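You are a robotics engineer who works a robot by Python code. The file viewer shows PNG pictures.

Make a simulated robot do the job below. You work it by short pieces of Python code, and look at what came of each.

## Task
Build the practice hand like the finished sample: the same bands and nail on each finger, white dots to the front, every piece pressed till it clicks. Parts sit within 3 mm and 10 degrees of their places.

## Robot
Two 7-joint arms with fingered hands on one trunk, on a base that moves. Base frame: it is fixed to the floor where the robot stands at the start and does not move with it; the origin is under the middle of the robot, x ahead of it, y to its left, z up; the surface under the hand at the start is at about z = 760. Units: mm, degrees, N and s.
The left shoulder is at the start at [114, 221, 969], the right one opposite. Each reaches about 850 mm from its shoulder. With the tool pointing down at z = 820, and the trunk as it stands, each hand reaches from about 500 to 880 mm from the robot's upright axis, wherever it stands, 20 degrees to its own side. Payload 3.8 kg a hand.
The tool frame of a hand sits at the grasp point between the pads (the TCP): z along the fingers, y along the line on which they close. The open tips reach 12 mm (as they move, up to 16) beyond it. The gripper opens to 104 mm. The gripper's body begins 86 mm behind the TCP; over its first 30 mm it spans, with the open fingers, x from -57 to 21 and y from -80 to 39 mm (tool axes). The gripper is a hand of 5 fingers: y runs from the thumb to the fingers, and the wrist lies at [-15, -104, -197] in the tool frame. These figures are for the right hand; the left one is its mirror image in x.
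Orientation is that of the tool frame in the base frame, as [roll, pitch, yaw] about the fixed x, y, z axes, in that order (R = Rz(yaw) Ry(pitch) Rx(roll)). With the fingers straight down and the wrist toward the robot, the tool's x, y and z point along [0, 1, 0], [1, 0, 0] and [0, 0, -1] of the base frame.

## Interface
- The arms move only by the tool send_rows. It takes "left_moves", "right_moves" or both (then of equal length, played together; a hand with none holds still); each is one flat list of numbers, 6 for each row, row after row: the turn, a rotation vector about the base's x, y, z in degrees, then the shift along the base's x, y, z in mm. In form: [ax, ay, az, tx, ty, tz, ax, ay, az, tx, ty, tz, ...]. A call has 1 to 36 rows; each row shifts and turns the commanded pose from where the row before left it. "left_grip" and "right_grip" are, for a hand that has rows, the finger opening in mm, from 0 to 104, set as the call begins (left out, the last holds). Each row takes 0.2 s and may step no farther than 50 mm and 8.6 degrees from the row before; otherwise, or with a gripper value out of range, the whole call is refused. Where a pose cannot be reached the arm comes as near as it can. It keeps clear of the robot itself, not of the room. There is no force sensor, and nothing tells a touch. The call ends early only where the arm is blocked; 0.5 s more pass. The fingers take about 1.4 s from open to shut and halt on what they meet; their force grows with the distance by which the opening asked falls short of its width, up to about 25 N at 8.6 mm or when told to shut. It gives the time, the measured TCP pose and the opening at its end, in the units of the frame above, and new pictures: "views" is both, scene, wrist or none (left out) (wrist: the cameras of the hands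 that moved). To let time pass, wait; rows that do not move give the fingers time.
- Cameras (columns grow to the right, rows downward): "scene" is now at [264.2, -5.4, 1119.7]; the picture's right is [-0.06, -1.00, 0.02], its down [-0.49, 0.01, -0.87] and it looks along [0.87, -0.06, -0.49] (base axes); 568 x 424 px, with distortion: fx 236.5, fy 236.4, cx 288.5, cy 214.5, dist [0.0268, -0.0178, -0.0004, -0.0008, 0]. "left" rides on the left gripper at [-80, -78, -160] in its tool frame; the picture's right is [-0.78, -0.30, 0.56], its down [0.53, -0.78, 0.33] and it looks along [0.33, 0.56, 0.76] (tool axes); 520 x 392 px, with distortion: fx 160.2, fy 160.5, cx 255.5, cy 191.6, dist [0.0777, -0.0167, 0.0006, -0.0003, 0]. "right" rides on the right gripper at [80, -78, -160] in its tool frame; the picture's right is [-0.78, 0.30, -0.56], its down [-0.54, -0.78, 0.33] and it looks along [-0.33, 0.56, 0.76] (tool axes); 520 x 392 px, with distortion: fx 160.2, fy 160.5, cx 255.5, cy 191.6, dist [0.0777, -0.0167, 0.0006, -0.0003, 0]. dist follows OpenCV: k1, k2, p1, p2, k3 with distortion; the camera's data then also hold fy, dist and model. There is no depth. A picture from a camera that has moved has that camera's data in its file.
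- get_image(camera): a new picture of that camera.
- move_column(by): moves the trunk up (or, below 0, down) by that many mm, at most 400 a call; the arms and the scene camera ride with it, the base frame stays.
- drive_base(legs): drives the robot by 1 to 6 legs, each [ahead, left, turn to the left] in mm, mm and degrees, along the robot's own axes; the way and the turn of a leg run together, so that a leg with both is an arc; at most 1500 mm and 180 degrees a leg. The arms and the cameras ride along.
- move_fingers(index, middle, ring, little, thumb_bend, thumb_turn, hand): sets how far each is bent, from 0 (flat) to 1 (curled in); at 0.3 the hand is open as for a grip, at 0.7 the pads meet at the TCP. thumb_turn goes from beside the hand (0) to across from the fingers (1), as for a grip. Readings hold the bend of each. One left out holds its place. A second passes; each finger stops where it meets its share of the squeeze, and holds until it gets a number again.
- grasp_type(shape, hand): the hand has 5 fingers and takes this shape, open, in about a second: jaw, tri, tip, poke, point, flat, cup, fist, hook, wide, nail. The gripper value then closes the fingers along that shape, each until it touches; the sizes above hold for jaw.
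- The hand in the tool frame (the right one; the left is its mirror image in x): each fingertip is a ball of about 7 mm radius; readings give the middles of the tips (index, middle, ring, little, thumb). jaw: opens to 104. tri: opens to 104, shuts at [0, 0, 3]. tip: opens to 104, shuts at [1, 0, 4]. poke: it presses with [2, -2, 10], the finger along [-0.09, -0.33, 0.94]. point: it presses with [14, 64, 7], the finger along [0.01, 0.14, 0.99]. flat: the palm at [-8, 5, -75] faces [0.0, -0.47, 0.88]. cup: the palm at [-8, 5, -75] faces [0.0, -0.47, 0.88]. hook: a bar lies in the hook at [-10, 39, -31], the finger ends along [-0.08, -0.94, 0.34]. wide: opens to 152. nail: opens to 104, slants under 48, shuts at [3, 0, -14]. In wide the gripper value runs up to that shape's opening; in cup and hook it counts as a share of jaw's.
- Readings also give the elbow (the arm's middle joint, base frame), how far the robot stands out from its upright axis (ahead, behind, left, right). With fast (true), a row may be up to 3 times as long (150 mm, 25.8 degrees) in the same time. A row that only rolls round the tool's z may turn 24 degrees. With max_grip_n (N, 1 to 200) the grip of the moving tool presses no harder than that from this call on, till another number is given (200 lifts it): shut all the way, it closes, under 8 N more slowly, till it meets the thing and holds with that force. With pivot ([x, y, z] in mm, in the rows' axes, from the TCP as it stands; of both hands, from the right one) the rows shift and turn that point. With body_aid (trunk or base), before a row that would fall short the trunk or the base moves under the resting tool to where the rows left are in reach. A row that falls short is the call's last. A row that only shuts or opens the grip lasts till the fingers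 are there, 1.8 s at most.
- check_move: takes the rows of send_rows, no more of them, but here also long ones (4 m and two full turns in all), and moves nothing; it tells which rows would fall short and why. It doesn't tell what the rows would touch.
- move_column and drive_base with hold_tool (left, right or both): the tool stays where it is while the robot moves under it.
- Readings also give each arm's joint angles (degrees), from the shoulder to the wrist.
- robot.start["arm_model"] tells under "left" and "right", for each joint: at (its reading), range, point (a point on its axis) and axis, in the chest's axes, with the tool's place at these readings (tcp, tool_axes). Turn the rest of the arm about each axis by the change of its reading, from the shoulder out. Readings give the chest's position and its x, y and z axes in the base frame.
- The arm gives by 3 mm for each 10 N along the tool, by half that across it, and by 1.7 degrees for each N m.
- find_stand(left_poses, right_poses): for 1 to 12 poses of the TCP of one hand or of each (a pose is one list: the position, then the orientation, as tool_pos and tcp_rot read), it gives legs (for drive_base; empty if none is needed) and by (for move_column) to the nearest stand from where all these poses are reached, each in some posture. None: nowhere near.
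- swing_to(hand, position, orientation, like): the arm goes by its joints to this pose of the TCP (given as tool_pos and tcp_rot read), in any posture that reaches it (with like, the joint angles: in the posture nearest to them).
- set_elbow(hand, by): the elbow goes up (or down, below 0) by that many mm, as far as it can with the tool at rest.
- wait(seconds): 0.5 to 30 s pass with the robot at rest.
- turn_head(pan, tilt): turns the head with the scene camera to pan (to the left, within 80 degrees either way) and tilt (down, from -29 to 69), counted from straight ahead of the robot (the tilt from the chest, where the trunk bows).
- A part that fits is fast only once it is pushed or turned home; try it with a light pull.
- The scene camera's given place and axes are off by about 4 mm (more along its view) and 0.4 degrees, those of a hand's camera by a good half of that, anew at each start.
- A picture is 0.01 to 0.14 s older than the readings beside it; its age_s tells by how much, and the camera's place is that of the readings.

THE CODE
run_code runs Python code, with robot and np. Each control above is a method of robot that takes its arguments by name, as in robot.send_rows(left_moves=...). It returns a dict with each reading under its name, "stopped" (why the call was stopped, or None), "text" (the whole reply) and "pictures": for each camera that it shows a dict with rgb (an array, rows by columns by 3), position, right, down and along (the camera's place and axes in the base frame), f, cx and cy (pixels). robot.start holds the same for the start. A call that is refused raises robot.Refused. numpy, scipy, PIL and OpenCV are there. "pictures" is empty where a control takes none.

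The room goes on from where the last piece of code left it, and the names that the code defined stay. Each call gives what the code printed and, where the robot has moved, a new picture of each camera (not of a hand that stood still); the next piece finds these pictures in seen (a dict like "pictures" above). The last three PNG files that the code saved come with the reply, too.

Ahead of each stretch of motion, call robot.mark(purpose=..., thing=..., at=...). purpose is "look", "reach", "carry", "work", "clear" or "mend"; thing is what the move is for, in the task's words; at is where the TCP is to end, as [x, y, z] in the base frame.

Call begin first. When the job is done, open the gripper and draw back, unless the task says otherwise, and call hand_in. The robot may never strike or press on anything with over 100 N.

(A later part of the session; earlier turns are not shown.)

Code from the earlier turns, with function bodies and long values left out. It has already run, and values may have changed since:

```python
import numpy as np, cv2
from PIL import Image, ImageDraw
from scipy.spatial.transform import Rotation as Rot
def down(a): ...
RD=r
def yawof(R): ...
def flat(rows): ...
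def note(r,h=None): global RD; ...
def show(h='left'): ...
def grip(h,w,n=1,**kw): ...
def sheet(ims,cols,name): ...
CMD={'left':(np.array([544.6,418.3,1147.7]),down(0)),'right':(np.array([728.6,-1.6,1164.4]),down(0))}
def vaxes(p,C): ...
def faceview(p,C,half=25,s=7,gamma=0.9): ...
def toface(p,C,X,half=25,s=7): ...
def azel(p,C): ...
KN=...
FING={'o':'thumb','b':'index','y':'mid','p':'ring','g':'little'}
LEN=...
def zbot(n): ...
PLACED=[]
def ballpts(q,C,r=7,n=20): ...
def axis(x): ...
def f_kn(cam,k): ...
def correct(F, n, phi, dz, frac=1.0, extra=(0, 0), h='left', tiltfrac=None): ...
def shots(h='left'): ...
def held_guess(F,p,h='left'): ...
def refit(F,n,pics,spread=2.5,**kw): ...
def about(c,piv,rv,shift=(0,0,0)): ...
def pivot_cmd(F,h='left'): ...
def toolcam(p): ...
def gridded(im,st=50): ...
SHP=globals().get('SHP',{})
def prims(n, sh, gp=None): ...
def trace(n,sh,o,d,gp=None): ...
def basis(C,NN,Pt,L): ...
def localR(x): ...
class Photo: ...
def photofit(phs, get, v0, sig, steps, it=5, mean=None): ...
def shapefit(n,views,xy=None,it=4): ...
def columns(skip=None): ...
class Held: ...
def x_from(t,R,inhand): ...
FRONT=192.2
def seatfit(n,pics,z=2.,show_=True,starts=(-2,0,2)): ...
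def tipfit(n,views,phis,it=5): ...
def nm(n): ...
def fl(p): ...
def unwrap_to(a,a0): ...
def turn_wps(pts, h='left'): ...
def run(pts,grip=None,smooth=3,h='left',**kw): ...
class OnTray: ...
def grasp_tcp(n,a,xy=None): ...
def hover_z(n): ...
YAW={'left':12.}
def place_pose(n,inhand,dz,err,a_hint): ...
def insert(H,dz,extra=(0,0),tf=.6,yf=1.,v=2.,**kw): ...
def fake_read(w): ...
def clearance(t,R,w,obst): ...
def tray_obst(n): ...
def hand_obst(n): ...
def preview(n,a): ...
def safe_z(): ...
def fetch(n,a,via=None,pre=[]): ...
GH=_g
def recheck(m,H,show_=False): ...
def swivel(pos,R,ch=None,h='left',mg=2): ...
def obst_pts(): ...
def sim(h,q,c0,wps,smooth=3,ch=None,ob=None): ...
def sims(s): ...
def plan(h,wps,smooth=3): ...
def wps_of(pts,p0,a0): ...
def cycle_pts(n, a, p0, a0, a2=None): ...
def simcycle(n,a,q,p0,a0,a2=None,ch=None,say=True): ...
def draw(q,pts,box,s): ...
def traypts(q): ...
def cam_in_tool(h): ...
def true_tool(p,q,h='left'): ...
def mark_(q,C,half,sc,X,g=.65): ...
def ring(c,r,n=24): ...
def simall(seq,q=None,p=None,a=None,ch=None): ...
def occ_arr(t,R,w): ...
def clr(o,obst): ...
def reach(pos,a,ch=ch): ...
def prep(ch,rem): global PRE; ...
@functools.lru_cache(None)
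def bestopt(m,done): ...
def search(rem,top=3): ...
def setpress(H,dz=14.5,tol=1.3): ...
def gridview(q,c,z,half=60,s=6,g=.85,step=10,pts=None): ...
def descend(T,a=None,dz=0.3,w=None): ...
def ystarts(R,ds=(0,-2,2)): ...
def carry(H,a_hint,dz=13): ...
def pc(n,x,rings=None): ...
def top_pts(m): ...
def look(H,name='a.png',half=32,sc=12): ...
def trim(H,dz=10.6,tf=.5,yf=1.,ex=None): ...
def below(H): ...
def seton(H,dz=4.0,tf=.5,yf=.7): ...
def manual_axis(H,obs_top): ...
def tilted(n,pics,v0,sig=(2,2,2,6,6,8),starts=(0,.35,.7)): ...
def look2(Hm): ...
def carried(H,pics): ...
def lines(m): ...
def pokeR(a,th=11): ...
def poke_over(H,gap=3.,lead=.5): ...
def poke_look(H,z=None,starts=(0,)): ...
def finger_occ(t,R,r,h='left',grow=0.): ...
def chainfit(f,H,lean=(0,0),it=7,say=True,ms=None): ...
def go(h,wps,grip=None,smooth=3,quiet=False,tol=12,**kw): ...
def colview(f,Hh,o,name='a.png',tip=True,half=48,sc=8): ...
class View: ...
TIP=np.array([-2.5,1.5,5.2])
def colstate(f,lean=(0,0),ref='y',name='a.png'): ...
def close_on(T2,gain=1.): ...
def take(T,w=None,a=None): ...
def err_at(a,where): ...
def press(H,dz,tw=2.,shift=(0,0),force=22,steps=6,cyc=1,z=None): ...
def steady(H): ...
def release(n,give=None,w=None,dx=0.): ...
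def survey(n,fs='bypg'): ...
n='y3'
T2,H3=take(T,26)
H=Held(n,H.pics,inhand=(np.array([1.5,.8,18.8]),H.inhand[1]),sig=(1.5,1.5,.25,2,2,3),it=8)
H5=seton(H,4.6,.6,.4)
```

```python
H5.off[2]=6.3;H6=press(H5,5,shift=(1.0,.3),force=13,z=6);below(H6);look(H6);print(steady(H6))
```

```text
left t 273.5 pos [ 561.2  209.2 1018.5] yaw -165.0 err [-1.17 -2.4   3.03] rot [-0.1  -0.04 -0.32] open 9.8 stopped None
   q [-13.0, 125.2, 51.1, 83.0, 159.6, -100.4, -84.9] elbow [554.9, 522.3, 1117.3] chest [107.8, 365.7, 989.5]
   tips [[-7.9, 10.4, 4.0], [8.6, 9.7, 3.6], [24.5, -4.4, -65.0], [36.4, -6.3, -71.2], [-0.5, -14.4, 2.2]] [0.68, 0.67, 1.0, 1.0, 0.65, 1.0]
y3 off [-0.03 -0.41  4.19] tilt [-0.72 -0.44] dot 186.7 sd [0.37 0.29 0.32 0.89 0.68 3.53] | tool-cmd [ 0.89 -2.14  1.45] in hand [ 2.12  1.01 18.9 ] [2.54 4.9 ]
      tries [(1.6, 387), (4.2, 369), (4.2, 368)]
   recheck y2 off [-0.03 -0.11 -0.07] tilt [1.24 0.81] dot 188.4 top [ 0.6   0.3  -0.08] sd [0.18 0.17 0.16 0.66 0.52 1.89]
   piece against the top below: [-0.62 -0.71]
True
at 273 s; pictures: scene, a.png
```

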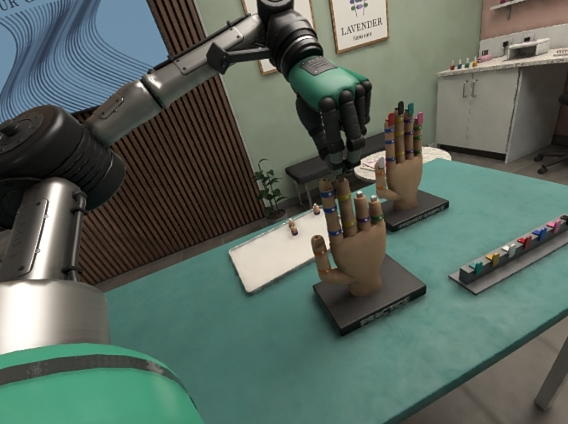

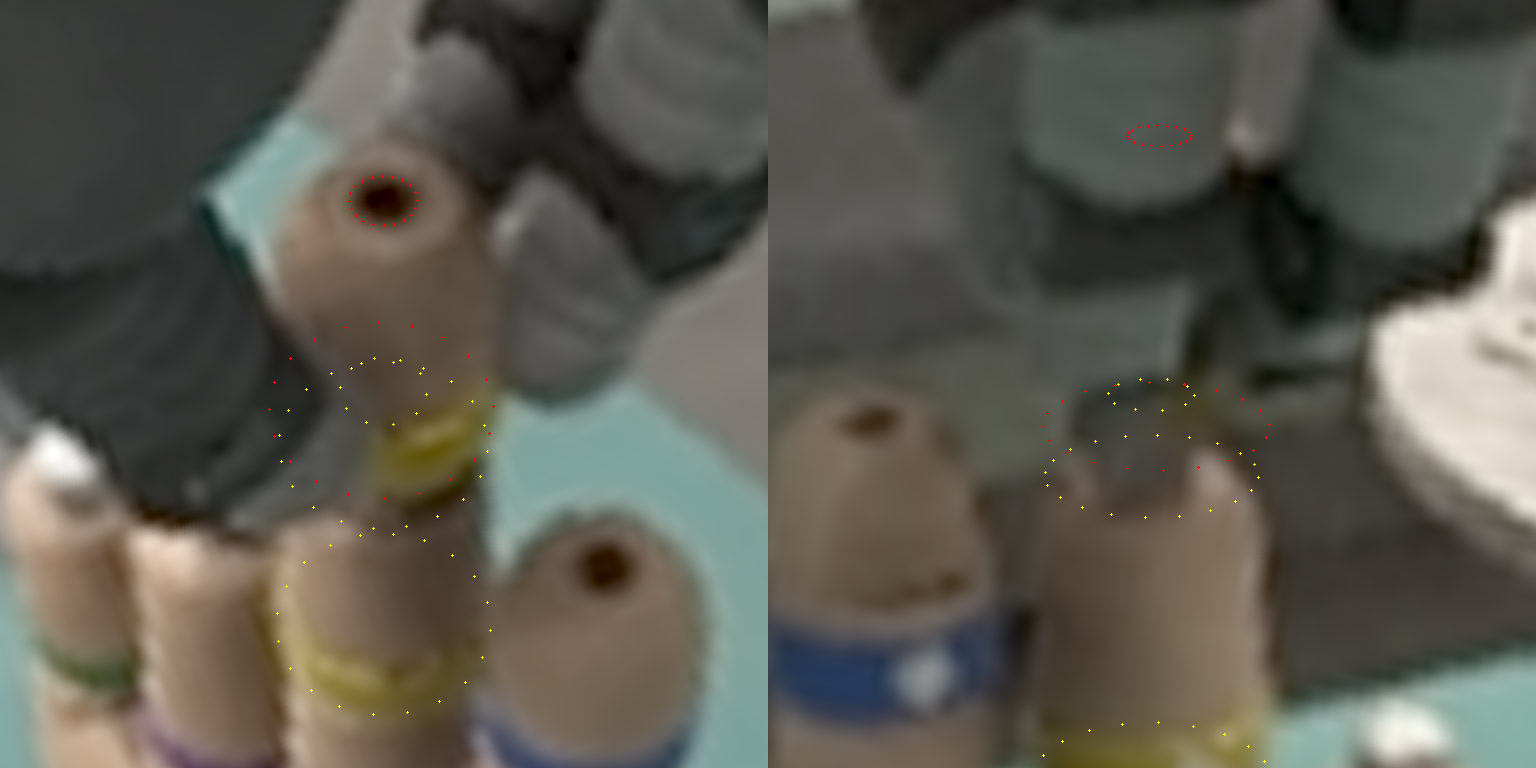

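```python
H7=press(H6,3.5,shift=(.6,0),force=16,z=4.5,steps=5);below(H7);look(H7);print(steady(H7))
```

```text
left t 274.8 pos [ 560.4  210.1 1018.2] yaw -164.9 err [-2.57 -1.5   6.23] rot [-0.46 -0.25 -0.21] open 10.6 stopped None
   q [-12.9, 124.7, 51.1, 83.5, 159.4, -99.8, -84.8] elbow [552.9, 522.9, 1117.4] chest [107.3, 366.1, 989.6]
   tips [[-7.6, 8.8, 2.4], [9.3, 11.1, 3.6], [24.5, -4.4, -65.0], [36.4, -6.3, -71.2], [0.8, -13.5, 2.1]] [0.69, 0.67, 1.0, 1.0, 0.64, 1.0]
y3 off [-0.   -0.49  4.41] tilt [-1.78  0.62] dot 188.5 sd [0.38 0.3  0.31 0.85 0.72 3.35] | tool-cmd [-0.13 -1.91  3.74] in hand [ 2.48  0.76 17.49] [1.58 5.66]
      tries [(0.2, 527), (4.5, 367), (4.5, 367)]
   recheck y2 off [ 0.01 -0.13 -0.19] tilt [-0.99 -0.18] dot 189.5 top [-0.49 -0.22 -0.19] sd [0.19 0.15 0.14 0.68 0.48 1.69]
   piece against the top below: [ 0.49 -0.27]
True
at 275 s; pictures: scene, a.png
```

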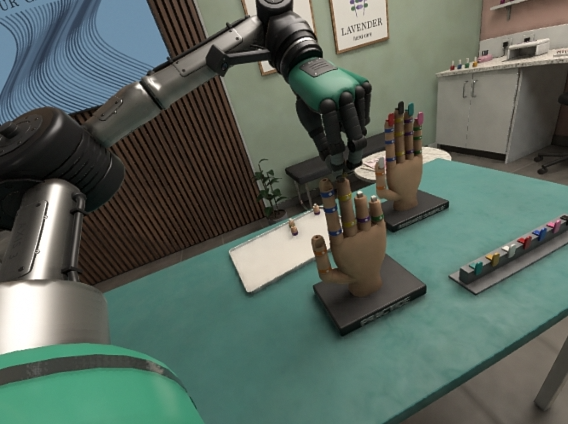

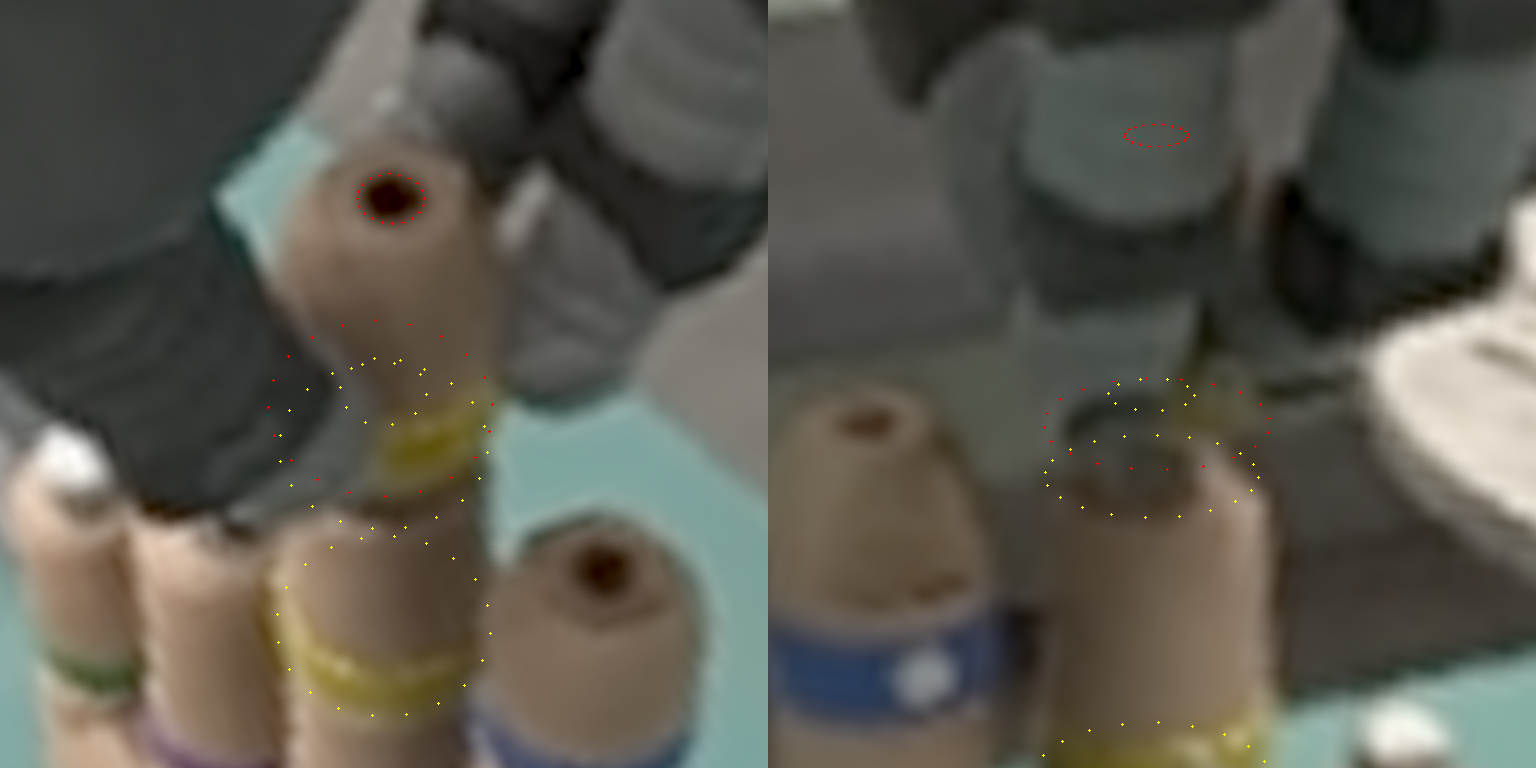

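```python
src='''
def to_poke(n,a,give,z=4.3,w=26,dx=0.):
    p0,R0=CMD['left'];k=np.array(KN[FING[n[0]]]);Rp=pokeR(a,22);top=np.r_[k[:2],zbot(n)+z+LEN[n]+(7.5 if n[1]!='3' else 0)];ph=top+[0,0,7+24]-Rp@TIP-err_at(a,'hand')
    robot.mark(purpose="clear",thing=nm(n),at=fl(ph))
    go('left',[(p0+[dx,0,give],R0,4)],smooth=1,quiet=True,max_grip_n=10);p0=CMD['left'][0];zc=top[2]+17
    wp=[(p0+[0,0,.6],R0,.3),(np.r_[p0[:2],zc],R0,9),(ph,Rp,8,7)];assert plan('left',wp,2)
    go('left',wp,grip=w,smooth=2,quiet=True);YAW['left']=a
    return Held(n,shots(),x0=[k[0],k[1],zbot(n)+z,0,0,FRONT],sig=(1.5,1.5,3,3,3,6),it=8,starts=[np.array([0,0,d,0,0,0]) for d in(-1.5,1.5)])
def topof(n,x): return x[:3]+axis(x)*(LEN[n]+(7.5 if n[1]!='3' else 0))
def poke_touch(H,off=(0,-.5)):
    n=H.n;R0=CMD['left'][1];tn=topof(n,H.x)+[off[0],off[1],4.5]-H.R@TIP;c=H.cmd[0]+tn-H.t
    robot.mark(purpose="work",thing="press on the "+nm(n),at=fl(c-[0,0,H.off[2]]))
    r=robot.grasp_type(shape='poke',hand='left');note(r,'left')
    w=[(c+[0,0,7],R0,6),(c,R0,2.5)];assert plan('left',w,2);go('left',w,smooth=2)
    return pokestate(n,H.x)
def pokestate(n,x0,dzs=(0,),name='a.png'):
    H=Held(n,shots(),x0=x0,sig=(1.5,1.5,3,3,3,6),it=8,starts=[np.array([0,0,d,0,0,0]) for d in dzs]);P0=list(PLACED);ms=sorted(m for m in PLACED if m[0]==n[0] and m!=n)
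    o=chainfit(n[0],H,ms=ms);o[n]=H.x;top=topof(n,H.x);tp=H.t+H.R@TIP;print('   finger over the top',tp-top,'top against foot',(top-o[ms[0]][:3])[:2])
    sheet([mark_(q,top-[0,0,22],48,8,np.vstack([pc(j,x) for j,x in o.items()]+[ballpts(q,tp)])) for q in H.Q],2,name);H.o=o;return H
'''
open('lib26.py','w').write(src);exec(src)
Hs=to_poke('y3',-150,8,dx=-1.);look(Hs,'b.png')
assert abs(Hs.x[3:5]).max()<5 and Hs.off[2]<6.5
Hp=poke_touch(Hs)
```

```text
9 rows: every row is in reach | model: arm clearance 174, ik err 0.2, lowest elbow 1066, margin 2, max step 8, q end [-29. 115.  75.  79. 162. -97. -66.] elbow [ 575.  540. 1066.]
y3 off [-0.44  0.03  7.72] tilt [ 0.65 -3.04] dot 201.3 sd [0.17 0.14 0.07 0.39 0.4  1.63] | tool-cmd [ 1.19 -2.98 -2.66] in hand [ -4.69 -18.36  53.62] [ 2.68 22.25]
      tries [(1.4, 1269), (7.8, 732)]
Traceback (most recent call last):
  File "code156", line 23, in <module>
    assert abs(Hs.x[3:5]).max()<5 and Hs.off[2]<6.5
           ^^^^^^^^^^^^^^^^^^^^^^^^^^^^^^^^^^^^^^^^
AssertionError
at 279 s; pictures: scene, left, b.png
```

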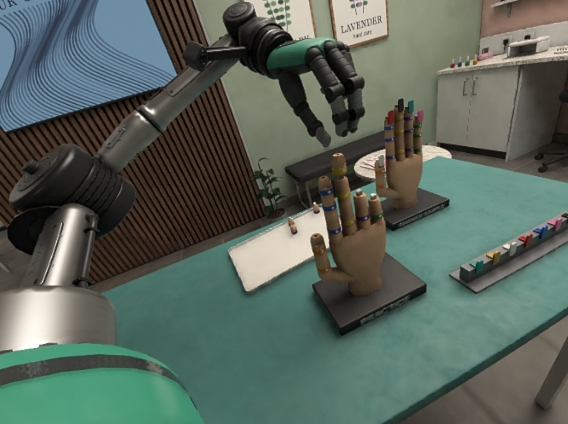

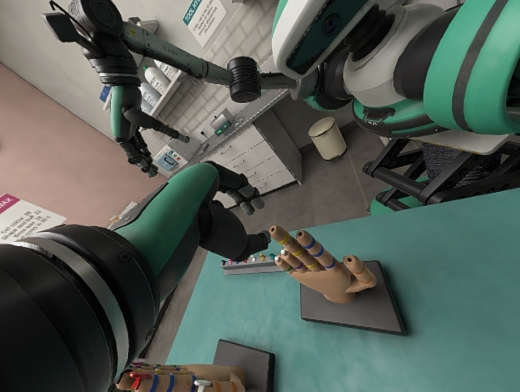

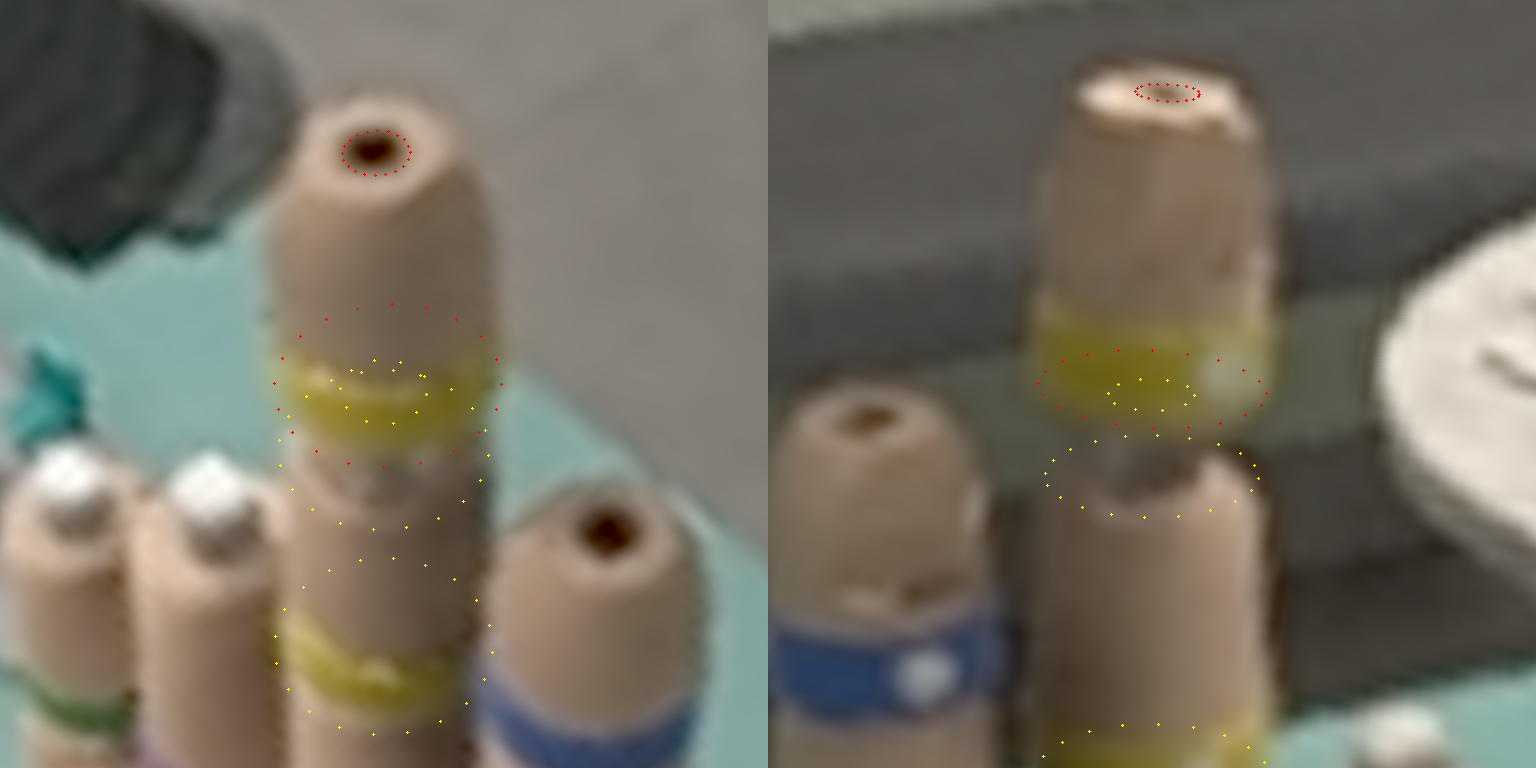

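```python
k=np.array(KN['mid']);sc=Hs.Q[1];print(azel(sc,np.r_[k[:2],990]))
def chan(q,c,lo,hi):
    a=np.clip((q['rgb'][...,c]-lo)/(hi-lo),0,1)*255;return dict(q,rgb=np.repeat(a[...,None],3,2))
C=np.r_[k[:2],965]
ims=[faceview(sc,C,56,7,.6),faceview(chan(sc,2,0,130),C,56,7,.8)]
d=ImageDraw.Draw(ims[1])
for m,x in (('y3',Hs.x),('y2',np.r_[k[:2],zbot('y2'),0,0,0]),('y1',np.r_[k[:2],zbot('y1'),0,0,0])):
    for ph in (182.2,192.2,202.2):
        P=x[:3]+[(SHP[m][0]+.3)*np.cos(np.radians(ph)),(SHP[m][0]+.3)*np.sin(np.radians(ph)),4.05];(u_,v_),=toface(sc,C,P,56,7);d.line((u_,v_-32,u_,v_-22),fill=(255,0,0))
    for sg in(-1,1):
        r_=vaxes(sc,C)[1];(u_,v_),=toface(sc,C,x[:3]+sg*r_*SHP[m][0]+[0,0,4],56,7);d.line((u_,v_-10,u_,v_+10),fill=(0,255,0))
sheet(ims,2,'a.png');o=chainfit('y',Hs,ms=['y1','y2'])
```

```text
(np.float64(165.45579012791475), np.float64(23.076352696677006))
    y1 foot [-1.11 -0.46  1.46] tilt [0.28 1.26] dot 192.9 top [-0.89  0.53  1.45] cost 0.87
    y2 foot [-0.98 -0.01  0.68] tilt [-0.18  0.89] dot 188.8 top [-1.07  0.44  0.68] cost 0.96
at 279 s; pictures: a.png
```

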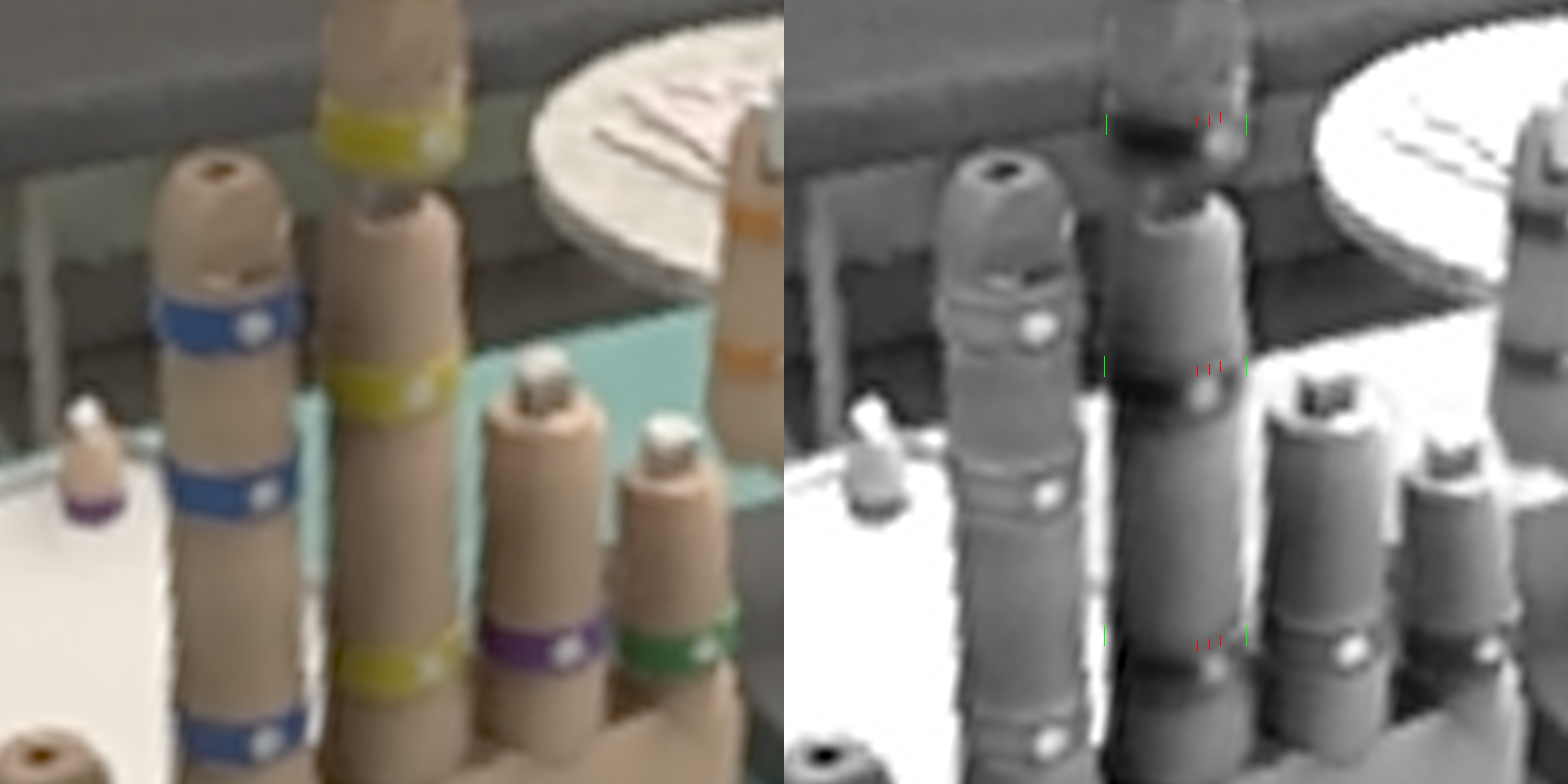

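```python
GH['y3']=12.
for a in (15,18): preview(n,a)
a=-158;R1=down(a);Rt=R1@Hs.cmd[1].T@Hs.R
tn=Hs.x[:3]+axis(Hs.x)*12-[0,0,12]-R1@np.array([.6,.3,15.6]);c=tn-np.array([1.1,-2.4,-2.6])
robot.mark(purpose="mend",thing="yellow tip segment, to be turned onto its peg",at=fl(c))
w=[(c+[0,0,36],R1,10,7),(c+[0,0,26],R1,6)];assert plan('left',w,2);go('left',w,grip=32,smooth=2);YAW['left']=a
Hh=Held(n,shots(),x0=Hs.x,sig=(1,1,1,2,2,3),it=6)
G=Hh.x[:3]+axis(Hh.x)*12-[0,0,12];c=Hh.cmd[0]+(G-Hh.R@np.array([.6,.3,15.6]))-Hh.t;print(c-CMD['left'][0])
w=[(np.r_[c[:2],c[2]+19],R1,5),(c,R1,6)];assert plan('left',w,2);go('left',w,smooth=2)
Hh=Held(n,shots(),x0=Hh.x,sig=(1,1,.4,2,2,3),it=6);look(Hh)
```

```text
y3 pick yaw 15 clear (np.float64(13.9), 'p3') | place yaw -172 clear shut (np.float64(3.7), 'b3') open (np.float64(7.3), 'b3')
y3 pick yaw 18 clear (np.float64(11.9), 'p3') | place yaw -169 clear shut (np.float64(4.4), 'b3') open (np.float64(8.2), 'b3')
7 rows: every row is in reach | model: arm clearance 181, ik err 0.2, lowest elbow 1064, margin 2, max step 8, q end [ -24.  123.   74.   81.  149. -105.  -68.] elbow [ 569.  513. 1095.]
left t 280.7 pos [ 560.6  205.  1045.3] yaw -158.2 err [ 0.19 -3.94 -0.65] rot [-0.15  0.37 -0.2 ] open 32.3 stopped None
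   q [-21.7, 124.0, 69.2, 81.1, 150.7, -103.5, -70.0] elbow [564.3, 512.3, 1105.0] chest [108.4, 366.5, 989.5]
   tips [[-9.1, 23.2, 4.3], [8.2, 22.6, 4.0], [24.5, -7.0, -54.4], [35.3, -8.5, -61.7], [0.2, -24.1, 3.2]] [0.58, 0.57, 0.95, 0.96, 0.57, 1.0]
y3 off [-0.08  0.34  7.24] tilt [ 2.14 -2.22] dot 203.5 sd [0.12 0.13 0.08 0.32 0.36 1.47] | tool-cmd [ 1.71 -1.95 -1.16] in hand [ 0.11  0.29 43.51] [ 2.71 -0.91]
[  0.14   0.02 -27.92]
6 rows: every row is in reach | model: arm clearance 168, ik err 0.0, lowest elbow 1093, margin 11, max step 1, q end [ -23.  121.   68.   86.  149. -101.  -71.] elbow [ 568.  525. 1093.]
left t 282.2 pos [ 561.1  206.6 1016.8] yaw -158.2 err [ 0.55 -2.36 -1.22] rot [-0.15  0.37 -0.2 ] open 32.3 stopped None
   q [-23.0, 121.3, 67.9, 85.2, 149.1, -100.5, -71.3] elbow [564.6, 521.6, 1093.2] chest [108.5, 366.5, 989.4]
   tips [[-9.1, 23.2, 4.3], [8.2, 22.6, 4.0], [24.5, -7.0, -54.4], [35.3, -8.5, -61.7], [0.2, -24.1, 3.2]] [0.58, 0.57, 0.95, 0.96, 0.57, 1.0]
y3 off [0.12 0.8  6.89] tilt [ 1.41 -3.56] dot 204.2 sd [0.14 0.17 0.09 0.41 0.44 2.34] | tool-cmd [ 3.17 -1.53 -1.89] in hand [-0.5   1.69 15.21] [3.64 0.29]
at 282 s; pictures: scene, left, a.png
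```

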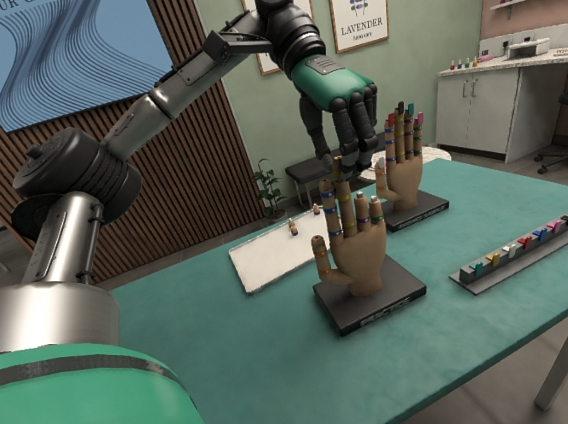

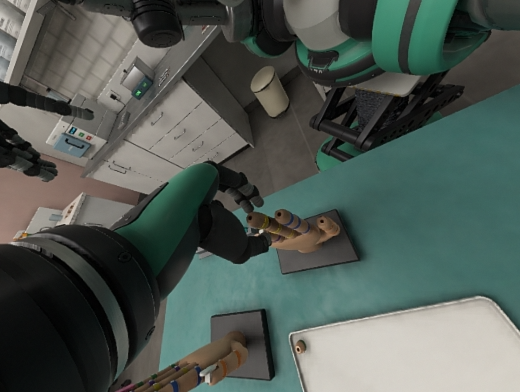

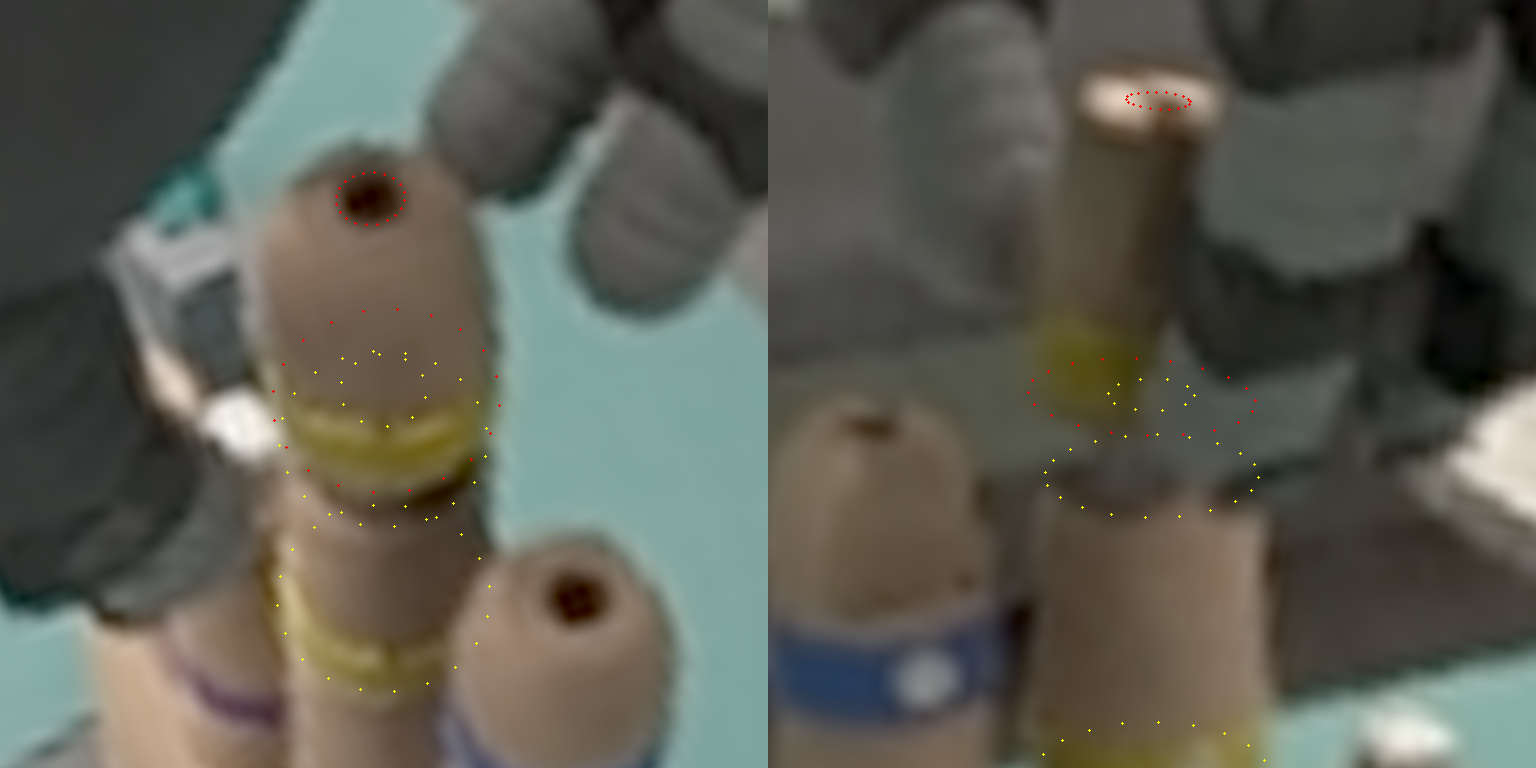

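```python
grip('left',0,max_grip_n=7)
Hg=Held(n,shots(),x0=Hh.x,sig=(2,2,.4,3,3,3),it=8,starts=ystarts(Hh.R,(0,-2,-4)));below(Hg);look(Hg)
```

```text
left t 283.9 pos [ 560.8  206.6 1017.3] yaw -158.2 err [ 0.25 -2.36 -0.72] rot [-0.15  0.37 -0.2 ] open 11.9 stopped None
   q [-22.9, 121.3, 67.9, 85.2, 149.2, -100.6, -71.3] elbow [564.6, 521.6, 1093.2] chest [108.3, 366.5, 989.4]
   tips [[-7.7, 11.2, 4.3], [9.5, 9.1, 3.4], [25.2, -6.5, -60.1], [36.4, -8.0, -66.5], [-1.4, -16.2, 3.4]] [0.66, 0.67, 0.98, 0.99, 0.63, 1.0]
y3 off [1.49 1.22 6.45] tilt [ 1.33 -3.35] dot 204.1 sd [0.32 0.22 0.11 0.81 0.64 2.71] | tool-cmd [ 2.94 -1.68 -1.5 ] in hand [-0.44 -0.02 16.04] [3.45 0.29]
      tries [(6.5, 472), (7.2, 486), (7.1, 493)]
   recheck y2 off [ 0.18 -0.01 -0.34] tilt [-0.66  0.88] dot 189.8 top [-0.15  0.44 -0.34] sd [0.24 0.18 0.14 0.68 0.51 2.1 ]
   piece against the top below: [1.64 0.78]
at 284 s; pictures: scene, left, a.png
```

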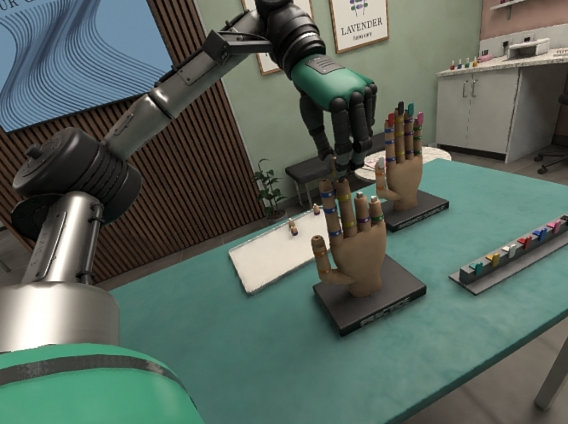

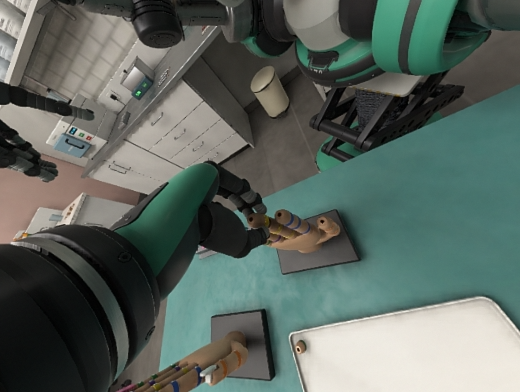

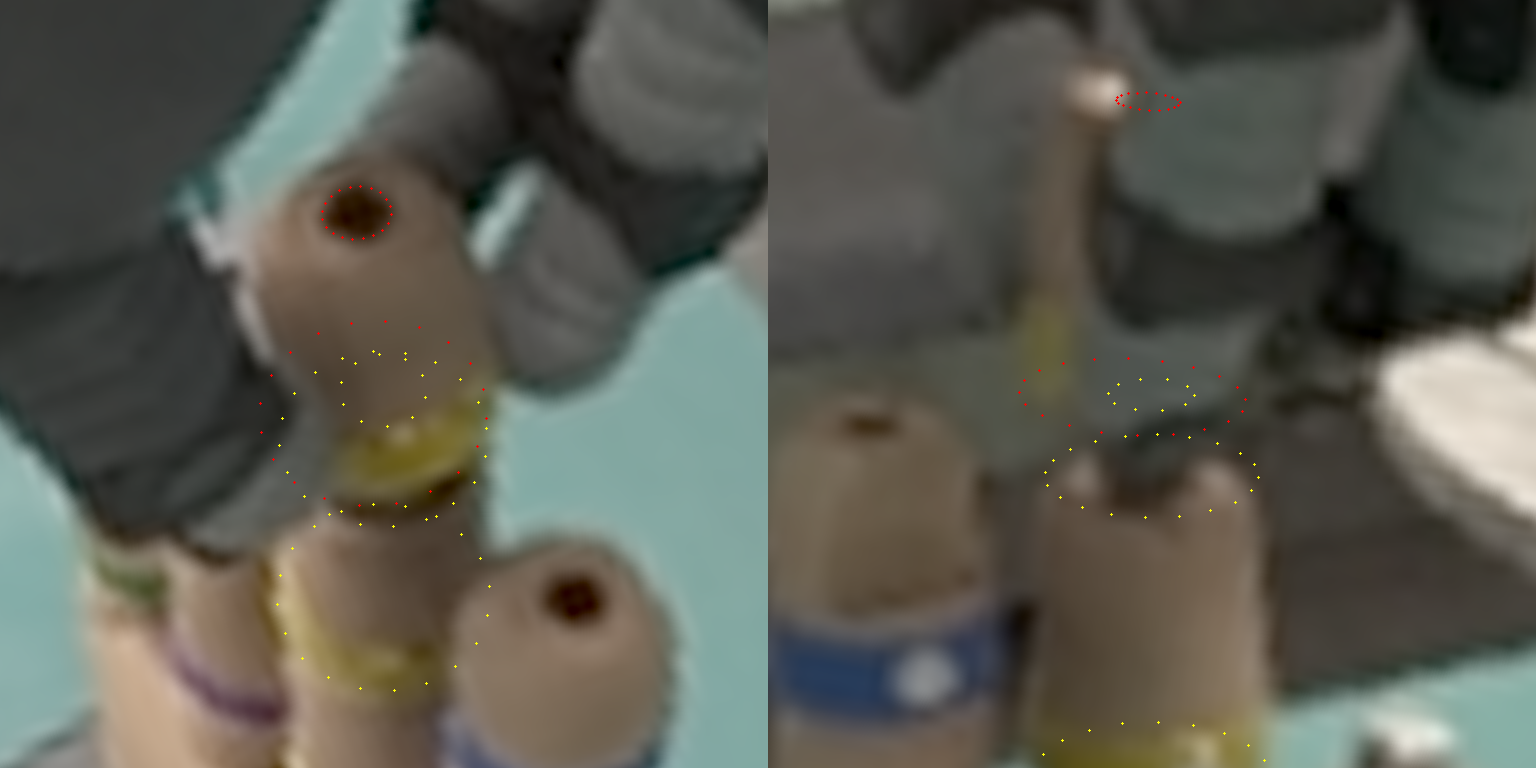

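```python
x0=Hg.x.copy();x0[2]=zbot(n)+7.1;Hg=Held(n,Hg.pics,x0=x0,sig=(2,2,.1,3,3,1),it=8)
EX=np.array([-.1,.1]);p0,R0=CMD['left'];pa,Ra=Hg.aim(9.8,EX,.8,1.19)
w=[(p0+[0,0,2],R0,2),(pa,Ra,2.5,4)];assert plan('left',w,2);go('left',w,smooth=2,max_grip_n=10,quiet=True);YAW['left']=unwrap_to(yawof(Ra),YAW['left'])
H=Held(n,shots(),prev=Hg,sig=(1.5,1.5,.3,2,2,4),it=8,starts=ystarts(Ra,(0,-1.5,1.5)));below(H);look(H);print(RD['left_fingertips'],YAW)
```

```text
y3 off [1.46 1.46 7.12] tilt [ 1.89 -2.61] dot 204.1 sd [0.31 0.25 0.09 0.79 0.63 0.99] | tool-cmd [ 2.94 -1.68 -1.5 ] in hand [-0.67 -0.07 15.37] [ 2.97 -0.5 ]
6 rows: every row is in reach | model: arm clearance 163, ik err 0.2, lowest elbow 1094, margin 9, max step 3, q end [ -25.  124.   70.   83.  150. -106.  -83.] elbow [ 568.  508. 1098.]
y3 off [-0.85  0.79  9.17] tilt [ 1.27 -2.11] dot 188.5 sd [0.27 0.26 0.21 0.61 0.64 3.29] | tool-cmd [ 2.25 -1.15 -2.24] in hand [-0.83 -0.01 15.25] [ 4.6  -1.39]
      tries [(9.2, 413), (9.2, 412), (9.2, 412)]
   recheck y2 off [-0.08  0.01 -0.33] tilt [-0.38  0.82] dot 190.1 top [-0.28  0.42 -0.33] sd [0.18 0.17 0.14 0.63 0.45 1.88]
   piece against the top below: [-0.58  0.37]
[[-7.7, 11.2, 4.3], [7.9, 10.5, 4.1], [25.3, -4.7, -65.8], [36.7, -4.6, -70.0], [-0.3, -15.8, 3.3]] {'left': np.float64(-172.12843577262618)}
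at 286 s; pictures: scene, left, a.png
```

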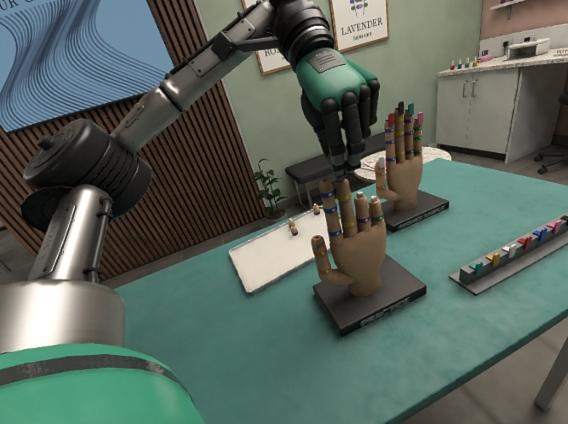

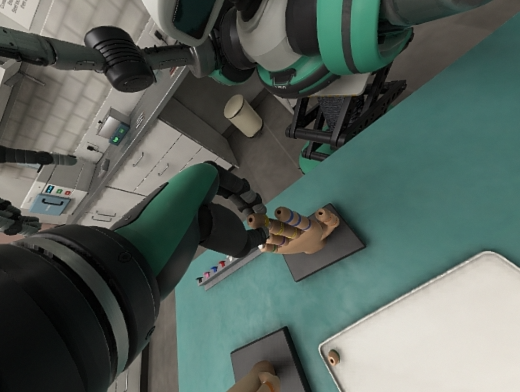

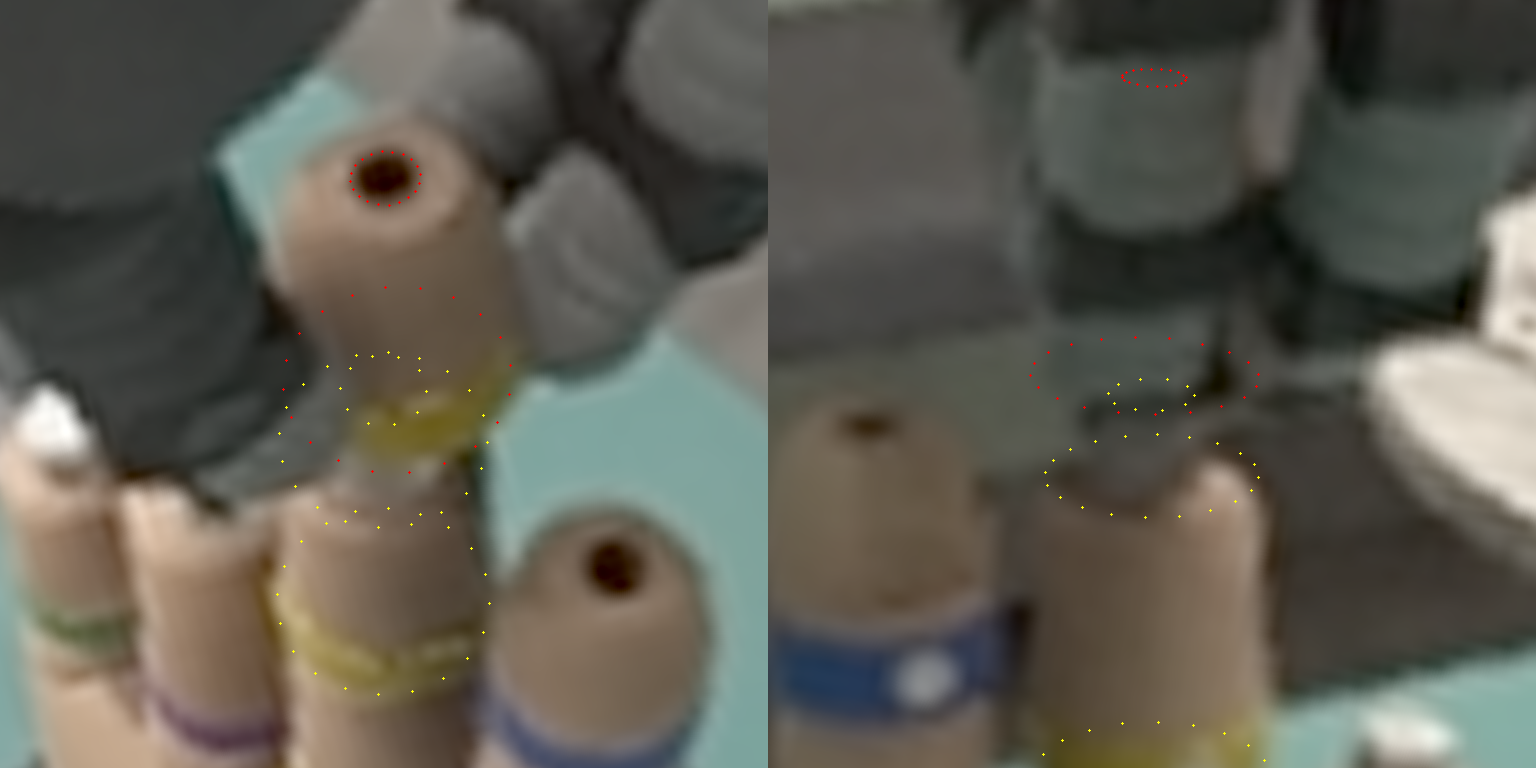

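```python
def held_on(H,zs=(7,4.3,1),sigz=.35):
    # the piece's height follows the tool, so its depth along the hand camera's ray is held by the place in the hand
    pics=shots();Hn=Held(H.n,pics,prev=H,sig=(1.5,1.5,sigz,2.5,2.5,3),it=8,starts=ystarts(CMD['left'][1],(0,-1.5,1.5)));return Hn
EX=np.array([-.3,.3]);pa,Ra=H.aim(8.6,EX,.5,0.);c0=(pa,Ra);piv=pa+H.x[:3]-H.t
w=[(pa,Ra,2,2)]+[(*about(c0,piv,(0,0,t),(0,0,-z)),2.5,4) for z,t in((1.5,0),(2.5,3),(3.5,0),(4.5,-3),(5.6,0))]
robot.mark(purpose="work",thing="press on the "+nm(n),at=fl(w[-1][0]))
assert plan('left',w,1);go('left',w,smooth=1);H5=held_on(H);below(H5);look(H5)
```

```text
5 rows: every row is in reach | model: arm clearance 160, ik err 0.2, lowest elbow 1095, margin 8, max step 3, q end [ -25.  123.   70.   84.  149. -105.  -84.] elbow [ 569.  513. 1095.]
left t 286.9 pos [ 560.   206.1 1015.3] yaw -172.1 err [ 1.05 -1.89  0.74] rot [ 0.22  0.13 -0.02] open 10.1 stopped None
   q [-24.9, 123.9, 69.5, 83.6, 149.5, -105.4, -83.9] elbow [566.8, 508.7, 1094.5] chest [108.2, 366.8, 989.5]
   tips [[-9.3, 9.4, 4.1], [8.8, 10.2, 3.9], [25.3, -4.7, -65.8], [36.7, -4.6, -70.0], [0.0, -15.3, 3.0]] [0.67, 0.68, 1.0, 1.0, 0.64, 1.0]
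y3 off [-1.45 -1.17  4.5 ] tilt [ 1.34 -0.46] dot 189.1 sd [0.34 0.32 0.22 0.81 0.75 2.37] | tool-cmd [ 1.67 -2.   -0.63] in hand [-0.3   0.69 15.38] [ 4.07 -2.39]
      tries [(4.5, 347), (4.5, 349), (4.5, 347)]
   recheck y2 off [-0.79  0.19  0.62] tilt [-2.23 -0.94] dot 190.9 top [-1.92 -0.29  0.59] sd [0.14 0.16 0.18 0.64 0.48 1.62]
   piece against the top below: [ 0.47 -0.88]
at 287 s; pictures: scene, left, a.png
```

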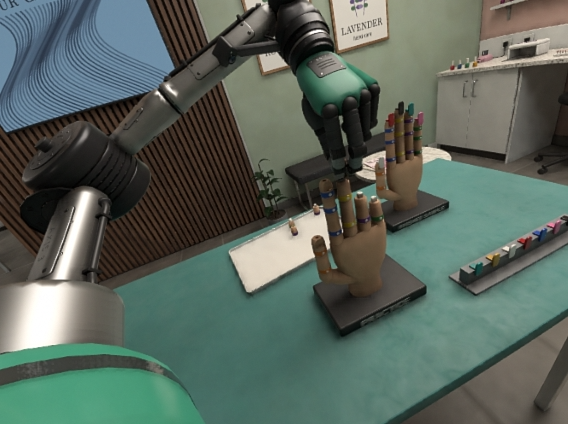

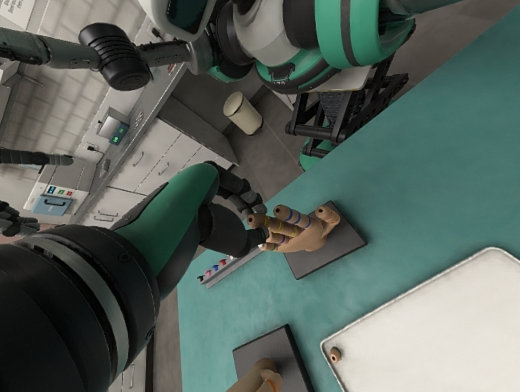

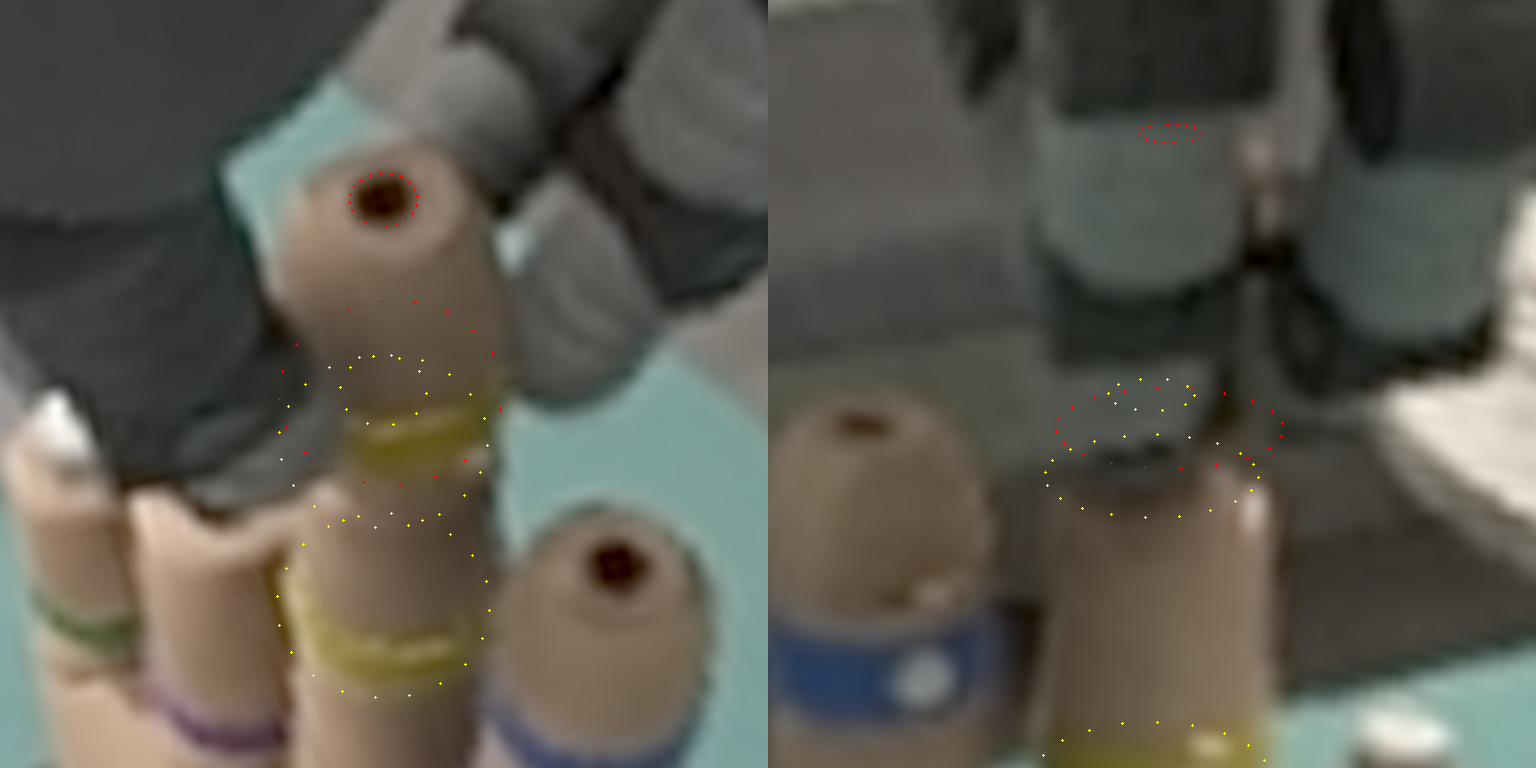

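```python
def push(H,dz,shift=(0,0),force=16,tw=1.5,steps=6):
    c0=CMD['left'];piv=c0[0]+H.x[:3]-H.t
    w=[(*about(c0,piv,(0,0,t),(shift[0]*min(1,f*2),shift[1]*min(1,f*2),-dz*f)),9,9) for f,t in zip(np.linspace(0,1,steps+1)[1:],tw*np.sin(np.linspace(0,2*np.pi,steps+1)[1:]))]
    rows=[];c=c0
    for p,R,_,_ in w: rows.append(np.r_[Rot.from_matrix(R@c[1].T).as_rotvec(degrees=True),p-c[0]]);c=(p,R)
    t=robot.check_move(left_moves=flat(rows))['text']
    if 'every row is in reach' not in t: raise RuntimeError(t)
    r=robot.send_rows(left_moves=flat(rows),max_grip_n=force);CMD['left']=c;note(r,'left');show()
    Hn=Held(H.n,shots(),inhand=(H.inhand[0]-[0,0,.6],H.inhand[1]),sig=(1.5,1.5,.6,2.5,2.5,3),it=8,starts=ystarts(c[1],(0,-1.5,1.5)));below(Hn);return Hn
H6=push(H5,6.5,(1.6,.7),17);look(H6);print(steady(H6))
```

```text
left t 288.3 pos [ 560.4  206.8 1011. ] yaw -172.4 err [-0.15 -1.89  2.94] rot [-0.28  0.07 -0.33] open 10.0 stopped None
   q [-25.0, 123.2, 69.4, 84.4, 149.2, -104.7, -84.7] elbow [568.5, 516.1, 1093.3] chest [108.6, 366.5, 989.5]
   tips [[-9.3, 9.4, 4.1], [9.4, 9.3, 3.1], [25.3, -4.7, -65.8], [36.7, -4.6, -70.0], [1.1, -14.4, 2.0]] [0.68, 0.68, 1.0, 1.0, 0.64, 1.0]
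y3 off [-1.53 -0.61  1.71] tilt [-0.74 -0.13] dot 187.6 sd [0.36 0.34 0.29 0.9  0.8  2.7 ] | tool-cmd [ 0.91 -2.05  1.72] in hand [-0.38  1.62 13.99] [ 4.06 -0.44]
      tries [(1.6, 299), (1.8, 298), (1.6, 301)]
   recheck y2 off [-1.09 -0.05  0.03] tilt [1.33 0.05] dot 189.6 top [-0.41 -0.03  0.02] sd [0.14 0.16 0.2  0.71 0.6  1.77]
   piece against the top below: [-1.13 -0.58]
True
at 288 s; pictures: scene, left, a.png
```

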